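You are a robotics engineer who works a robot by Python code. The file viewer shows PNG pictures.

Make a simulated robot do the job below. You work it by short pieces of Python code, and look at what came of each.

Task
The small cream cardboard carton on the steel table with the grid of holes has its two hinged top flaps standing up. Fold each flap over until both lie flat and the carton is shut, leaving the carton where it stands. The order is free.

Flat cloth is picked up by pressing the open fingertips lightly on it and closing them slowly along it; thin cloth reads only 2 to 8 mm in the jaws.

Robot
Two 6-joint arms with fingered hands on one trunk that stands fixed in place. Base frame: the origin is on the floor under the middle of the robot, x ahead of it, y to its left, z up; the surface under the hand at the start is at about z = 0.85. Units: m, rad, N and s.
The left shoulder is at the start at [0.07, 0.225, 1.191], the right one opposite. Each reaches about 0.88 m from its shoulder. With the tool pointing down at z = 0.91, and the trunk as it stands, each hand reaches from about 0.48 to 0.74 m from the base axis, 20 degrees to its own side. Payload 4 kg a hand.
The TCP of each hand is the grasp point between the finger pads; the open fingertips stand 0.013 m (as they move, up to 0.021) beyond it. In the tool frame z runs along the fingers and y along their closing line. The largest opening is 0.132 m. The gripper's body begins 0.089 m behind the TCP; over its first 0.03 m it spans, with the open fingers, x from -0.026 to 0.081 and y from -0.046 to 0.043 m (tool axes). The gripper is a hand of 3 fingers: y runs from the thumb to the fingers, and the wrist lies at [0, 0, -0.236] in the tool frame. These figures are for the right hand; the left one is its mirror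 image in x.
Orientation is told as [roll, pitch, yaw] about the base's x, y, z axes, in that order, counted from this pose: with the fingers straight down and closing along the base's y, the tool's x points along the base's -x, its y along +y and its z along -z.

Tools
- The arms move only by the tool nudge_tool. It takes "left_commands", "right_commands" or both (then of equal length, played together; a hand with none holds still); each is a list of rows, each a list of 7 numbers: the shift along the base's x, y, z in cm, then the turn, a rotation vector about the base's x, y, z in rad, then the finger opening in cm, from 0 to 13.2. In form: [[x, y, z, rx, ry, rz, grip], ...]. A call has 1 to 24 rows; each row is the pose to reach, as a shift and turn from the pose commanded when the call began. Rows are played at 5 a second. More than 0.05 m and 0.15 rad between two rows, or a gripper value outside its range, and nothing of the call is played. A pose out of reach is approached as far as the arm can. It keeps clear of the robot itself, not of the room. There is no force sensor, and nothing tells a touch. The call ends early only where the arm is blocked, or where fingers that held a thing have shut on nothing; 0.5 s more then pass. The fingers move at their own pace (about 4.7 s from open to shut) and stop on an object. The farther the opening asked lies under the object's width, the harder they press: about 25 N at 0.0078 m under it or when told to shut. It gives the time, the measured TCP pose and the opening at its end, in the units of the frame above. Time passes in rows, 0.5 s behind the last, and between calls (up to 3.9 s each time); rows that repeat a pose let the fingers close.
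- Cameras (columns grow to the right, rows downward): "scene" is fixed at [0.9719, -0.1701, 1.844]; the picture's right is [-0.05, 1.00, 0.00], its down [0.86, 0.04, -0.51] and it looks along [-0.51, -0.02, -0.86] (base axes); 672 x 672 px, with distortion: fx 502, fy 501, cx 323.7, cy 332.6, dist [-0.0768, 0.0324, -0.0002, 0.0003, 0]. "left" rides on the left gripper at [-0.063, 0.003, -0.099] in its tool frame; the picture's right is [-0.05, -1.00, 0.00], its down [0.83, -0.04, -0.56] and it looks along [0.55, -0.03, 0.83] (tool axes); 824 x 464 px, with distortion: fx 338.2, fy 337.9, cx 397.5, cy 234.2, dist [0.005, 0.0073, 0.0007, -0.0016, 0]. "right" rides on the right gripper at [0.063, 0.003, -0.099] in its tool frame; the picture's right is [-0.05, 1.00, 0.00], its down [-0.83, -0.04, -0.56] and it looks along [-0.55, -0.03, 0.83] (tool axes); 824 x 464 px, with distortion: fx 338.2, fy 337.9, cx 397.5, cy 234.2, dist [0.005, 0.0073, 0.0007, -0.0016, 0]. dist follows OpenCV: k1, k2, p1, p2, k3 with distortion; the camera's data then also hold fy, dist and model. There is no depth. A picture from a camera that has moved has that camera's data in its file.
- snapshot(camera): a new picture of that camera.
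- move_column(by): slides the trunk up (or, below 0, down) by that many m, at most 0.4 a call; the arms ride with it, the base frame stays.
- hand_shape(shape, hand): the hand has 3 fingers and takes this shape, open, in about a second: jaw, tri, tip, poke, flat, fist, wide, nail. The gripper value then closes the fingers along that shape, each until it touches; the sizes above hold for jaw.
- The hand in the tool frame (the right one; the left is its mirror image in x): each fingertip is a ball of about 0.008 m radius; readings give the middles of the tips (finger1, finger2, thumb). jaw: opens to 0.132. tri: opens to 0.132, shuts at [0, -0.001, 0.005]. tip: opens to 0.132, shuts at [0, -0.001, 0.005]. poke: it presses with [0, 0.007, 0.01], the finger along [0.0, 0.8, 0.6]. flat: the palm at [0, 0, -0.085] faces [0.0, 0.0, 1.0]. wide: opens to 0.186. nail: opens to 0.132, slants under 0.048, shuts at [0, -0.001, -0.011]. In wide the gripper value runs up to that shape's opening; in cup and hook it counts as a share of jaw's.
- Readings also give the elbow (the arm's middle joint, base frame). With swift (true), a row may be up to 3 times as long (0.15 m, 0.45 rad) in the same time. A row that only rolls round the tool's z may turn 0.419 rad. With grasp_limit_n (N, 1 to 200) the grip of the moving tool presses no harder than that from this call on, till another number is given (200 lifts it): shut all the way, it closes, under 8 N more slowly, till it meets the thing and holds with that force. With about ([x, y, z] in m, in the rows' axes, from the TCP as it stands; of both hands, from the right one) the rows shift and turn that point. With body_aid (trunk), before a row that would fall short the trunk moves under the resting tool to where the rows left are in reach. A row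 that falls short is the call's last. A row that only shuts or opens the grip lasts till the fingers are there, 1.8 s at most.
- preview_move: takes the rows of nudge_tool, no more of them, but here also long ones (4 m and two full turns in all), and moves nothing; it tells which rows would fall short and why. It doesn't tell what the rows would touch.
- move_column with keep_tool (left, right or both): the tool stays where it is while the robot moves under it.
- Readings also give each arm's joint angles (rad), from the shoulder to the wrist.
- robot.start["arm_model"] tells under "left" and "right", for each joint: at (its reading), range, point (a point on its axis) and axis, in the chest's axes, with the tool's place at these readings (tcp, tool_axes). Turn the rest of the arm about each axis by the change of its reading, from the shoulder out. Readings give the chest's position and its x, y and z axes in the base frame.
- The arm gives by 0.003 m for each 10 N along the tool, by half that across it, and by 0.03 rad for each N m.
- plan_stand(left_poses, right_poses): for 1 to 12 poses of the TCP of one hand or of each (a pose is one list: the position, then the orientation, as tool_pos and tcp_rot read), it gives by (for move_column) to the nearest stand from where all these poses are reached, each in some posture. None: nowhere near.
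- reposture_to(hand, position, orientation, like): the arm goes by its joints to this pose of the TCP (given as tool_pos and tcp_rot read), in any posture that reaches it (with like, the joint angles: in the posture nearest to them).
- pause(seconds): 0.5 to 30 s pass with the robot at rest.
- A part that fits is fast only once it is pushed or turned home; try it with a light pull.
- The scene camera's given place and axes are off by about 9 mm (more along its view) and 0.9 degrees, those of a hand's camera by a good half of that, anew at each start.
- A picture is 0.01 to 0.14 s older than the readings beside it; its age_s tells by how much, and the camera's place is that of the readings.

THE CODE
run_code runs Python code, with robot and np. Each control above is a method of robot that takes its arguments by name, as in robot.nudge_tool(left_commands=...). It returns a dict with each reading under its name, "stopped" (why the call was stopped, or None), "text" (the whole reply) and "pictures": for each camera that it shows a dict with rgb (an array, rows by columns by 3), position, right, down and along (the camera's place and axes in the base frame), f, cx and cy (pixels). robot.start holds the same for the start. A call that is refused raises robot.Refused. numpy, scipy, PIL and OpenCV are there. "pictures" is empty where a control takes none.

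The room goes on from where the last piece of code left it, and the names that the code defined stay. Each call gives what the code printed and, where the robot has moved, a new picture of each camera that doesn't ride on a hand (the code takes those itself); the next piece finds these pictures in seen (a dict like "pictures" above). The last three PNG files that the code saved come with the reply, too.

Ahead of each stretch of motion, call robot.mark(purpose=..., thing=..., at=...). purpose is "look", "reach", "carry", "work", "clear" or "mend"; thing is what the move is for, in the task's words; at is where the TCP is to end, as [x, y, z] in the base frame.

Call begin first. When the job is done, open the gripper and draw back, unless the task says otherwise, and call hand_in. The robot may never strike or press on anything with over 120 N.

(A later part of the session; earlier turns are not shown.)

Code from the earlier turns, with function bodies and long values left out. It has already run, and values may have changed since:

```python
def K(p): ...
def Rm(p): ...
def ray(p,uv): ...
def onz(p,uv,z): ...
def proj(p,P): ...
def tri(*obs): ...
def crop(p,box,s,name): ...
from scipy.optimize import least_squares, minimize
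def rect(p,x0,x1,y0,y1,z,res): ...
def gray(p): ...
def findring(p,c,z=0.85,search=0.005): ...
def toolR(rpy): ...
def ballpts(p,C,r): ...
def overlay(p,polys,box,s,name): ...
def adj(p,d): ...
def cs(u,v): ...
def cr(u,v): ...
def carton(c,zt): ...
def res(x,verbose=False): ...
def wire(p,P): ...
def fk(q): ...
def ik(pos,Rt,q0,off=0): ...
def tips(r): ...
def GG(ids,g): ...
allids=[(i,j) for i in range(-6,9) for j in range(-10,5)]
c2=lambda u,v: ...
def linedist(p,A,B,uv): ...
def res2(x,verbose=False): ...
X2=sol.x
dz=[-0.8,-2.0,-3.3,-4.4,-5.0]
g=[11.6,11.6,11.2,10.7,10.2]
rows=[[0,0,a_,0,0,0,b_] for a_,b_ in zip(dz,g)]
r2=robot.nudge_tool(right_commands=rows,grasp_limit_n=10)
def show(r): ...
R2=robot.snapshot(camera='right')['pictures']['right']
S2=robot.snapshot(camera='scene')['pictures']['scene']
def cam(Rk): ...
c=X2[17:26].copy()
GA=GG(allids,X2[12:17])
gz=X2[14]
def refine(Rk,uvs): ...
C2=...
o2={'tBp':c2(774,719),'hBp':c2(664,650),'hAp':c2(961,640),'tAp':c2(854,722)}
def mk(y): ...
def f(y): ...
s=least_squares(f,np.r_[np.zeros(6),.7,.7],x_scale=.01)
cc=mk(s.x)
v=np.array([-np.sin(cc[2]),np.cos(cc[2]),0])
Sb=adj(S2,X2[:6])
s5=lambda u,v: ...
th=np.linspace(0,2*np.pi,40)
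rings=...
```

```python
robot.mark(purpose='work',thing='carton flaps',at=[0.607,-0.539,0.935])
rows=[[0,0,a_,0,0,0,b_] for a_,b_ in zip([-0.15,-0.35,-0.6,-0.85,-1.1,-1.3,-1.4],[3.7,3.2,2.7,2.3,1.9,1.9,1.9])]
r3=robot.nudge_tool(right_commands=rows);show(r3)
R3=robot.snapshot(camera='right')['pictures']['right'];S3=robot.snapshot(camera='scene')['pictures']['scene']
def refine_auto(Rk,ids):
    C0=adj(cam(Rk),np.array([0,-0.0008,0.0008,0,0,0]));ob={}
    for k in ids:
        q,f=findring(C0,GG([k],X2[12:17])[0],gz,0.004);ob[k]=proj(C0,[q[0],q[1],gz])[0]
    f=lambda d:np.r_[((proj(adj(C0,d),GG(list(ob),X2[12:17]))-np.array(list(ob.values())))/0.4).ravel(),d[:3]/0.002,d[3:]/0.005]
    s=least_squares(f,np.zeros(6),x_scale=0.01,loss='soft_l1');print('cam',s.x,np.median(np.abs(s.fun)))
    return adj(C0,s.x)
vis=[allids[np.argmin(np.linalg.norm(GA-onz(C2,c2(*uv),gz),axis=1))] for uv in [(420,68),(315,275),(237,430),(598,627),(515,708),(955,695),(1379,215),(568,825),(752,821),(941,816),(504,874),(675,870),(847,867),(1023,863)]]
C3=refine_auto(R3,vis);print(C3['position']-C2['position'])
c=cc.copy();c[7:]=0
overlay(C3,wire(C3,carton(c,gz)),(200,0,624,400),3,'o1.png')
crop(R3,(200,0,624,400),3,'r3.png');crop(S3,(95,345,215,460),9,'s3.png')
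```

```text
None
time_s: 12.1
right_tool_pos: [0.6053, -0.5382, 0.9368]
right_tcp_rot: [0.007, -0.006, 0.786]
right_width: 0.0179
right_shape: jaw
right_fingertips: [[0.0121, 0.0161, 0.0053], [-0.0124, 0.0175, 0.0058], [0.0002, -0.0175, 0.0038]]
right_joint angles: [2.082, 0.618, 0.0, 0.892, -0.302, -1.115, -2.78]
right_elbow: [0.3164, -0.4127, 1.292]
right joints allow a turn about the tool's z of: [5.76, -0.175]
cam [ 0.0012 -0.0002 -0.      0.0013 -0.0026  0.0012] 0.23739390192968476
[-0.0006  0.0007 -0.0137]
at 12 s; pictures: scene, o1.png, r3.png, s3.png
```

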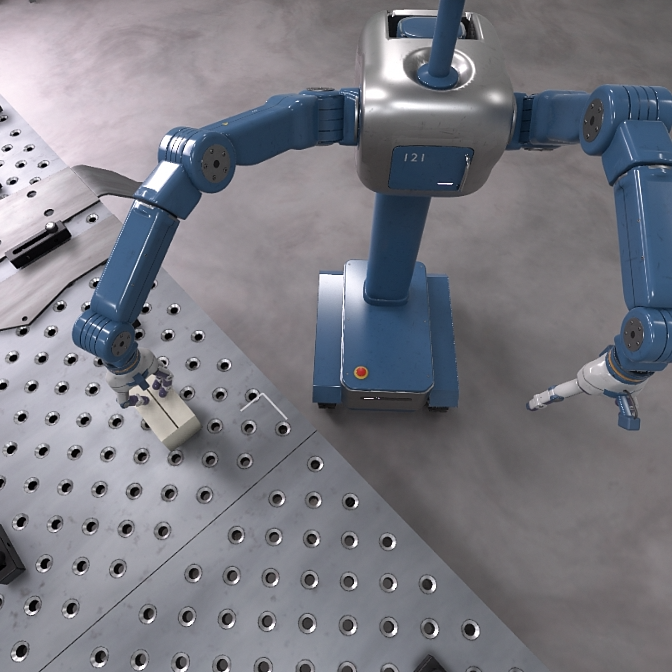

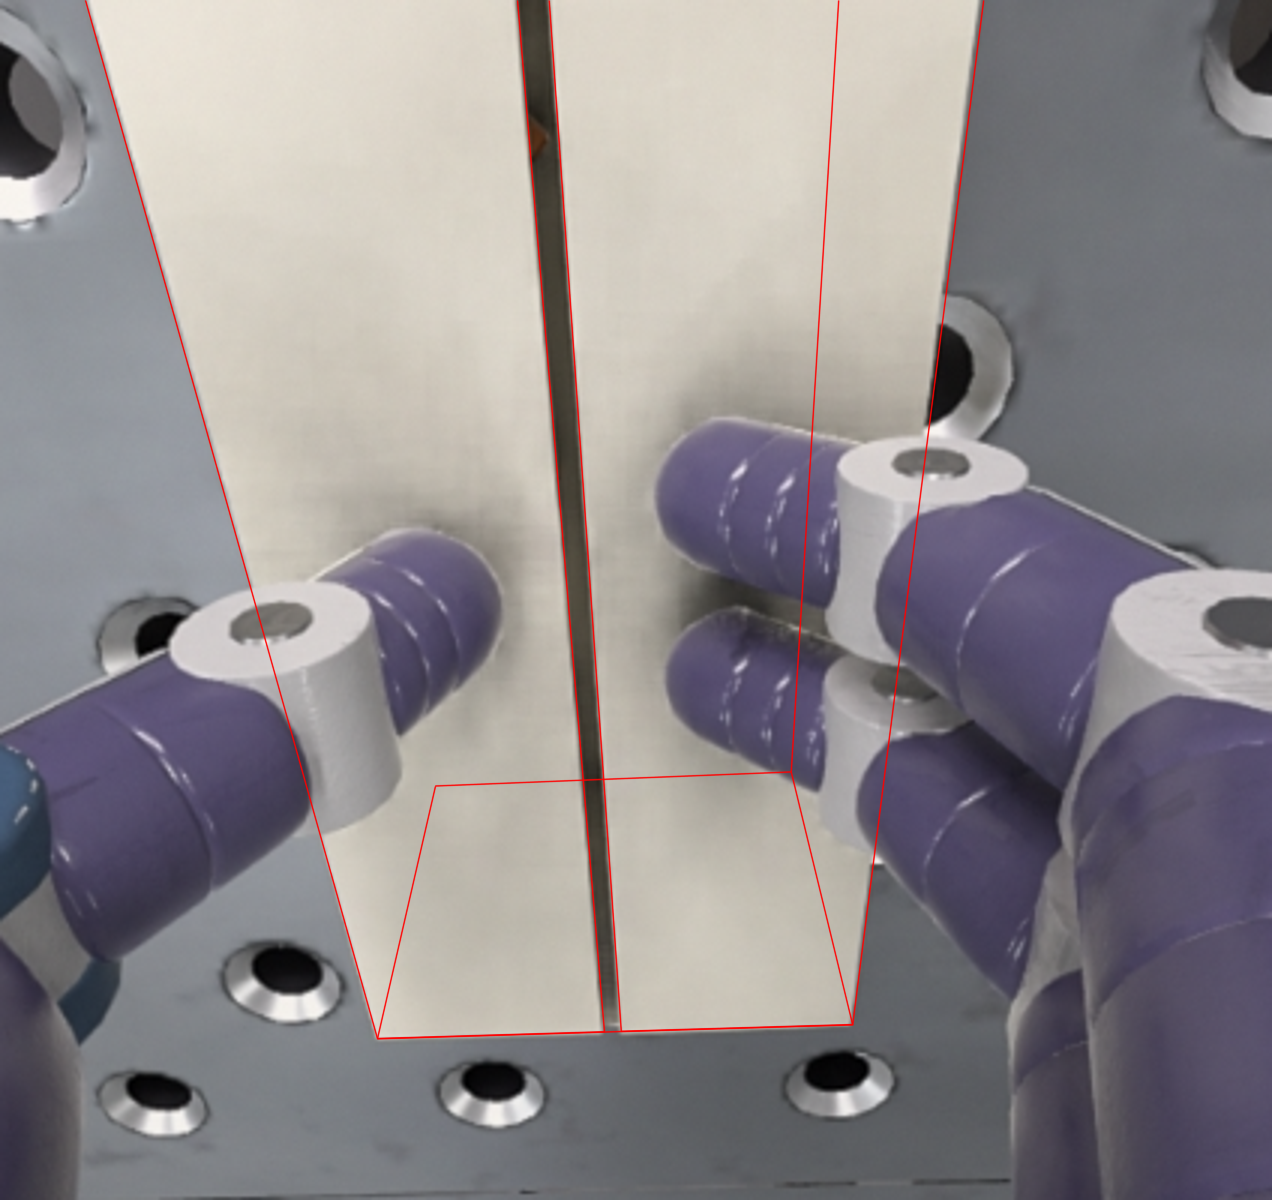

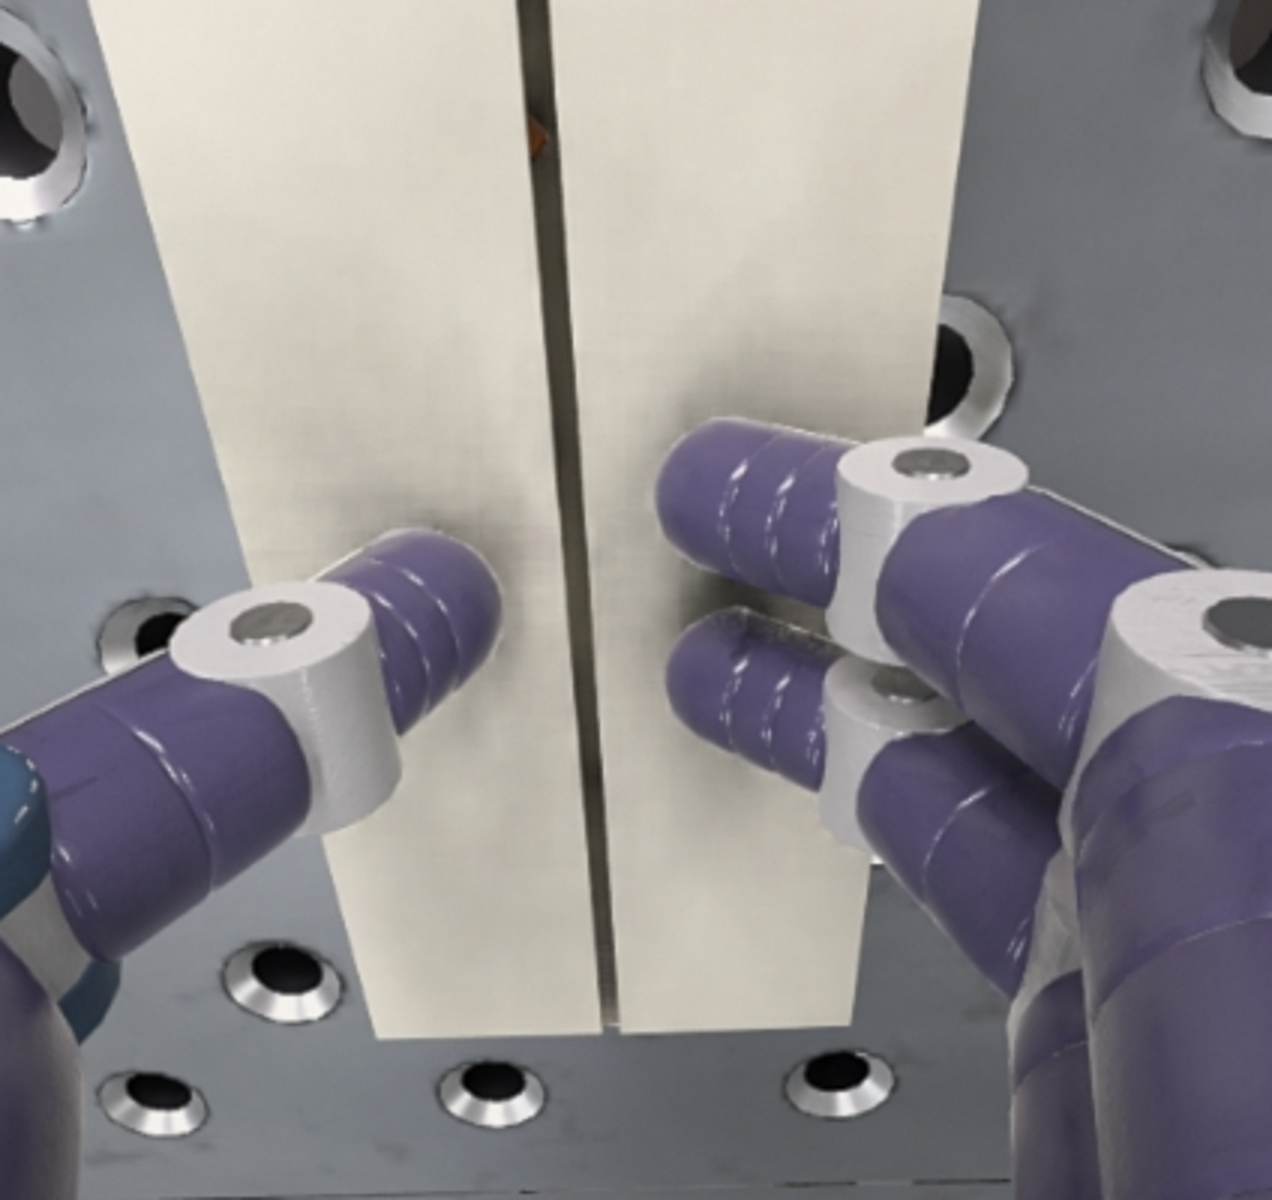

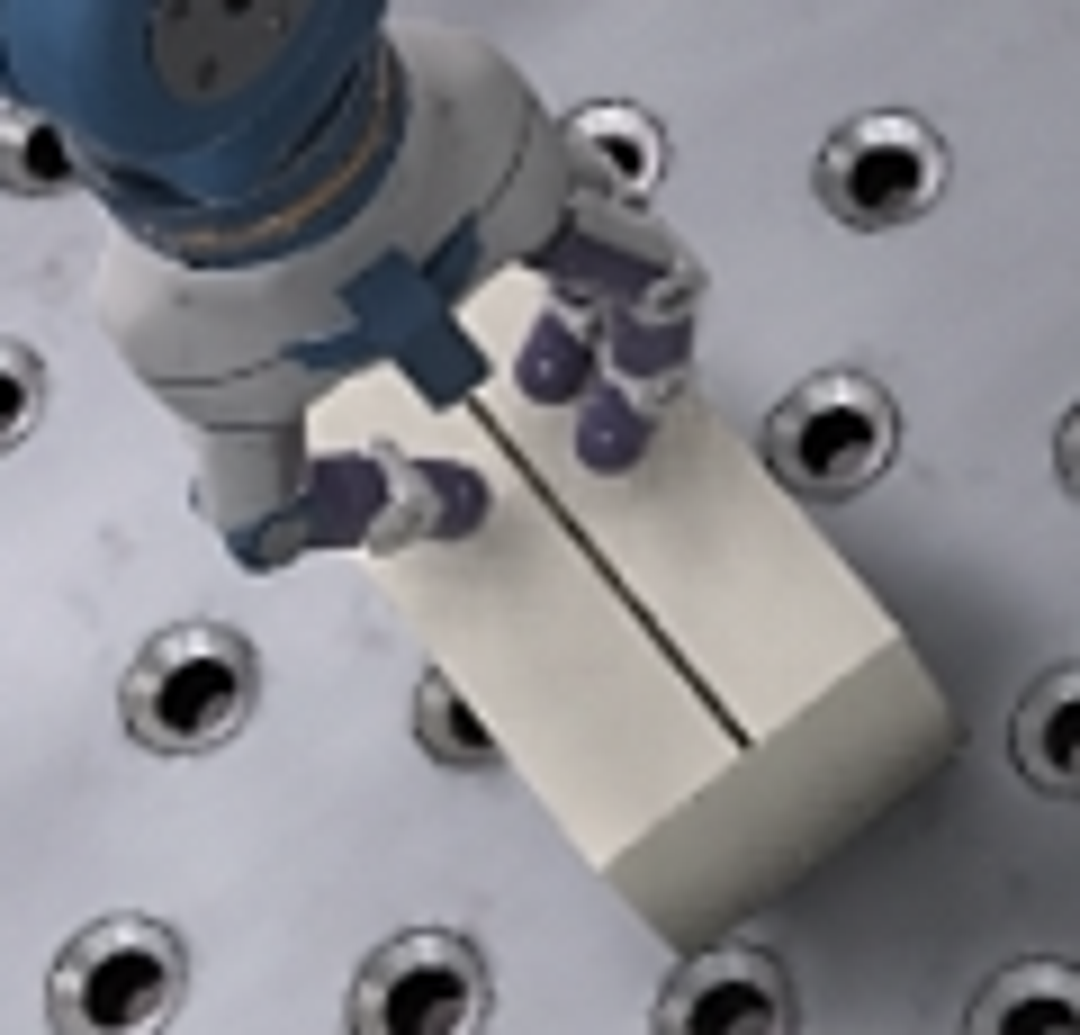

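```python
N=16;rows=[]
for k in range(1,N+1):
    t=k/N;s=t*t*(3-2*t)
    rows.append([-4*s**2,3*s**2,14*(0.75*s+0.25*t),0,0,0,1.9 if k<2 else min(13.2,1.9+0.8*(k-1))])
pv=robot.preview_move(right_commands=rows)['text'];print(pv)
if pv.startswith('every row'):
    robot.mark(purpose='clear',thing='carton',at=[0.567,-0.509,1.075])
    r4=robot.nudge_tool(right_commands=rows);show(r4)
    R4=robot.snapshot(camera='right')['pictures']['right'];S4=robot.snapshot(camera='scene')['pictures']['scene']
    crop(R4,(200,0,624,400),3,'r4.png');crop(S4,(95,345,215,460),9,'s4.png')
    c=X2[17:26].copy();c[7:]=0;Sb=adj(S4,X2[:6])
    overlay(Sb,wire(Sb,carton(c,gz)),(95,345,215,460),9,'o2.png')
```

```text
every row is in reach
right fingertips at the last pose, as now bent (base frame): [[0.545, -0.505, 1.07], [0.562, -0.488, 1.07], [0.579, -0.521, 1.071]]
None
time_s: 15.8
right_tool_pos: [0.5671, -0.5082, 1.074]
right_tcp_rot: [0.003, -0.007, 0.793]
right_width: 0.1321
right_shape: jaw
right_fingertips: [[0.012, 0.0744, 0.0049], [-0.0122, 0.0738, 0.0045], [0.0, -0.0757, 0.0039]]
right_joint angles: [2.534, 0.649, 0.0, 1.18, -0.531, -1.271, -2.609]
right_elbow: [0.2407, -0.4214, 1.383]
right joints allow a turn about the tool's z of: [5.585, -0.349]
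at 16 s; pictures: scene, r4.png, s4.png, o2.png
```

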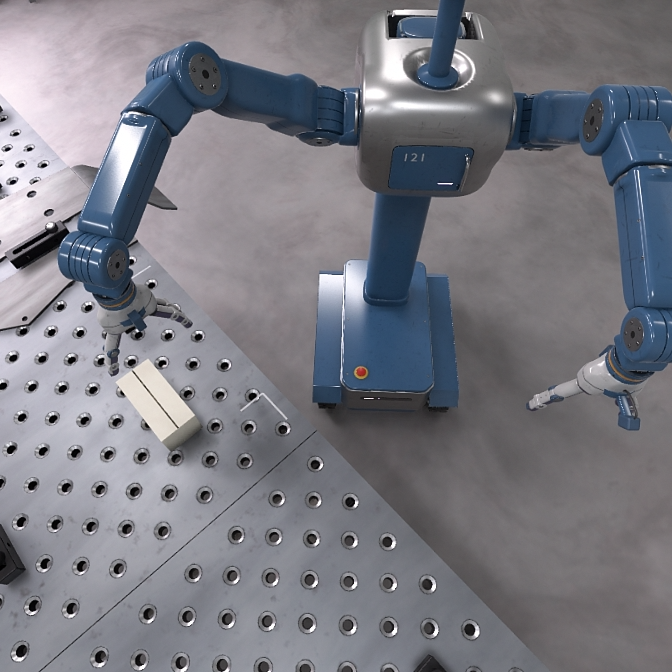

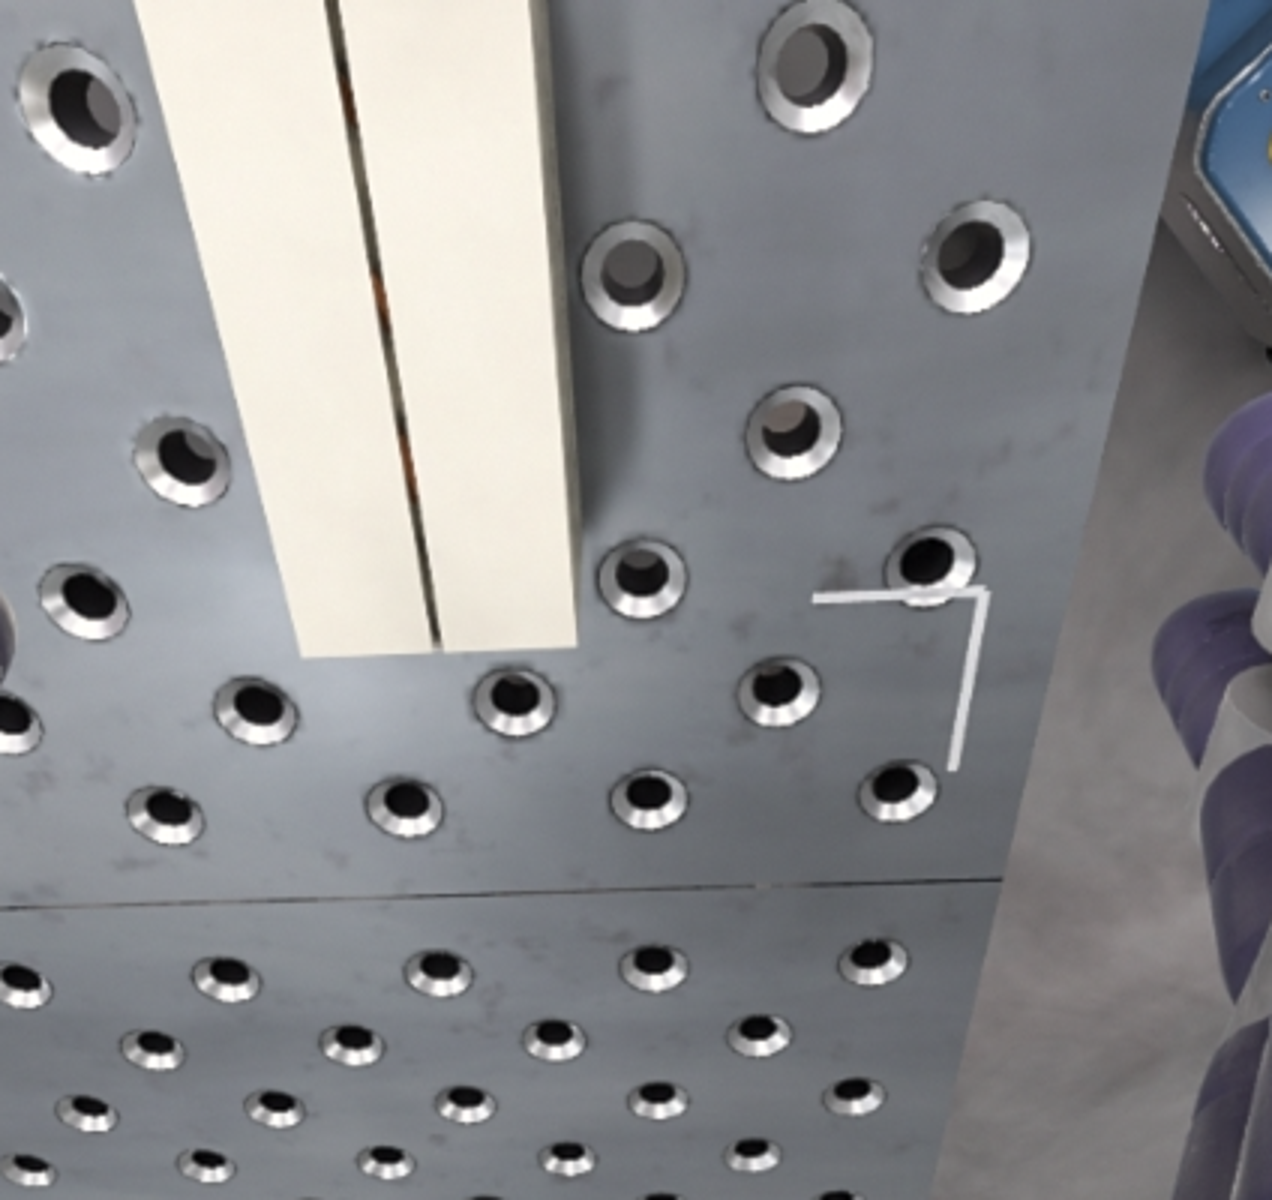

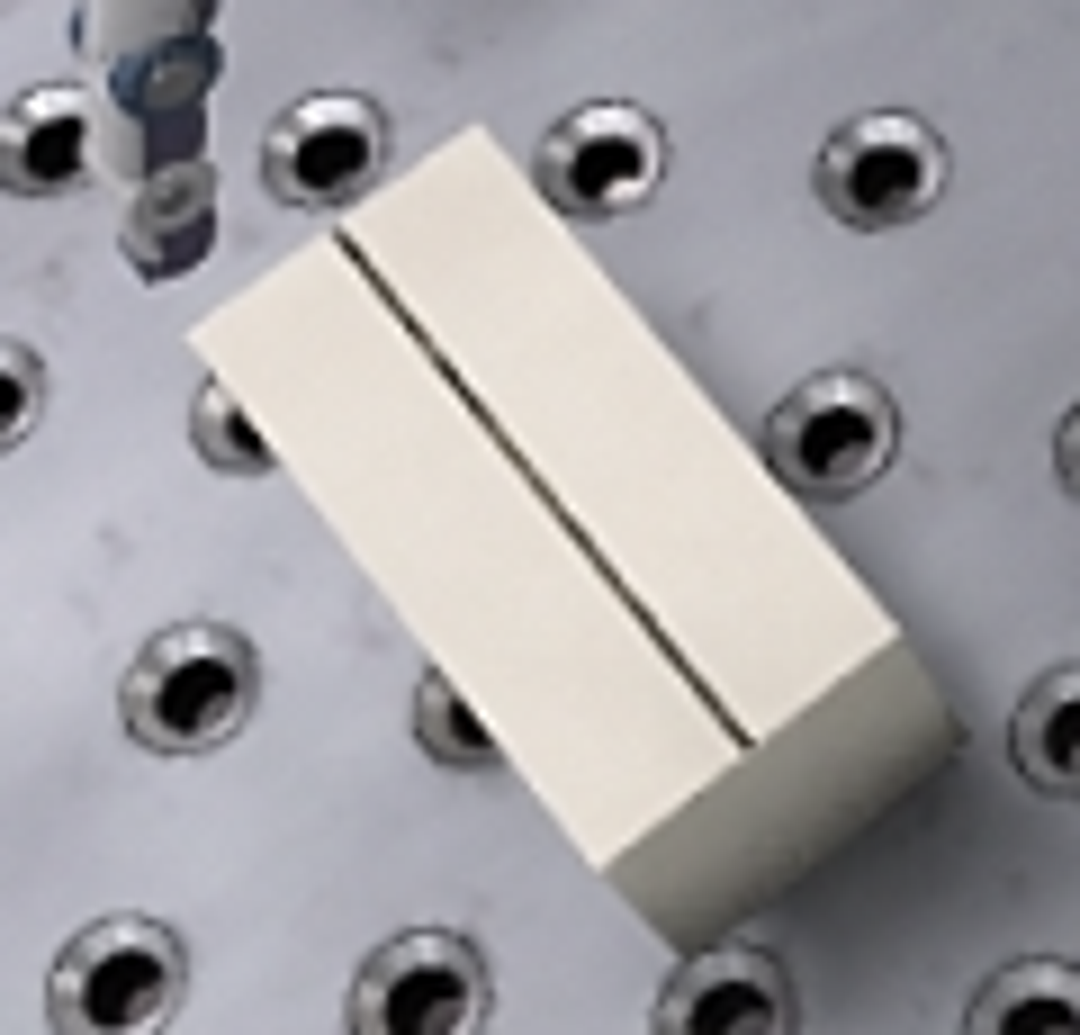

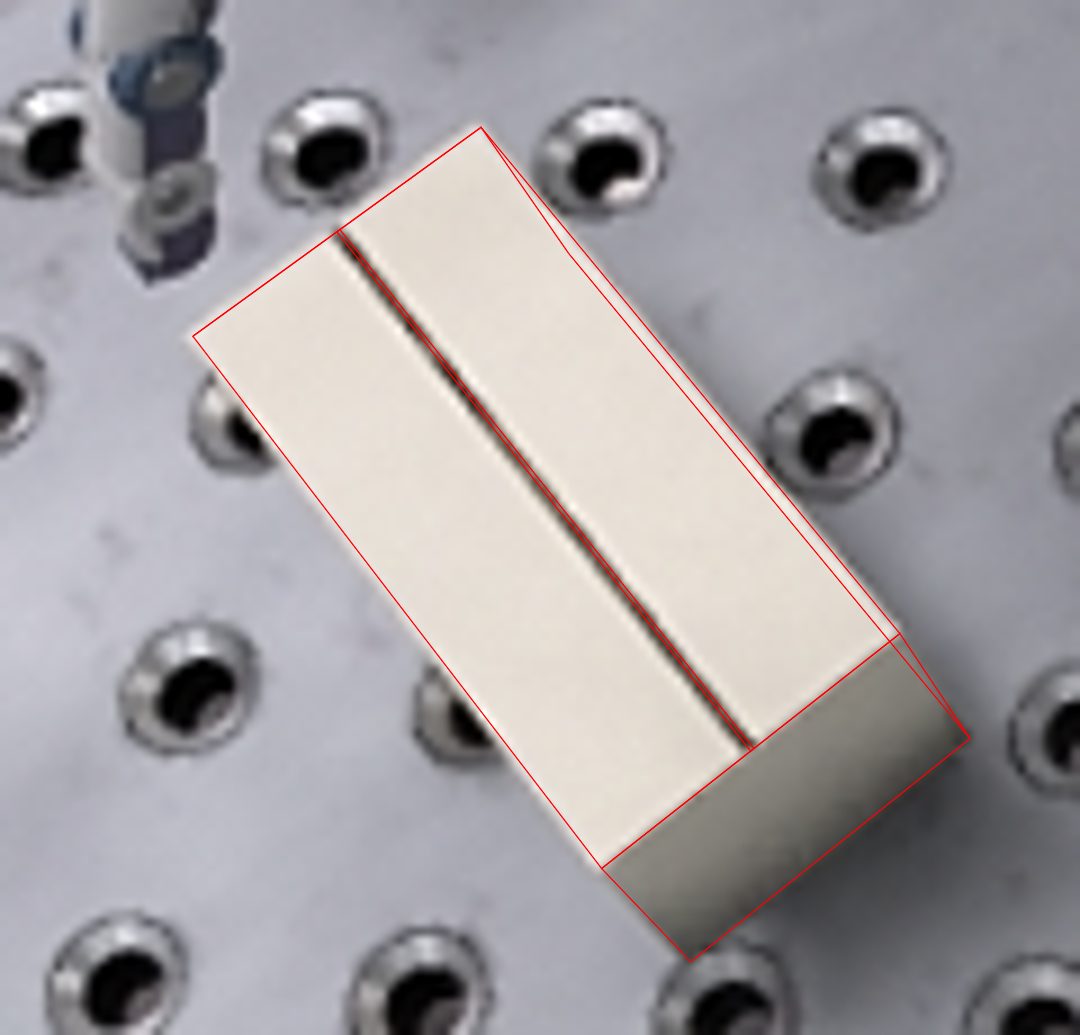

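Request:
hand_in()

```text
Handed in.
```

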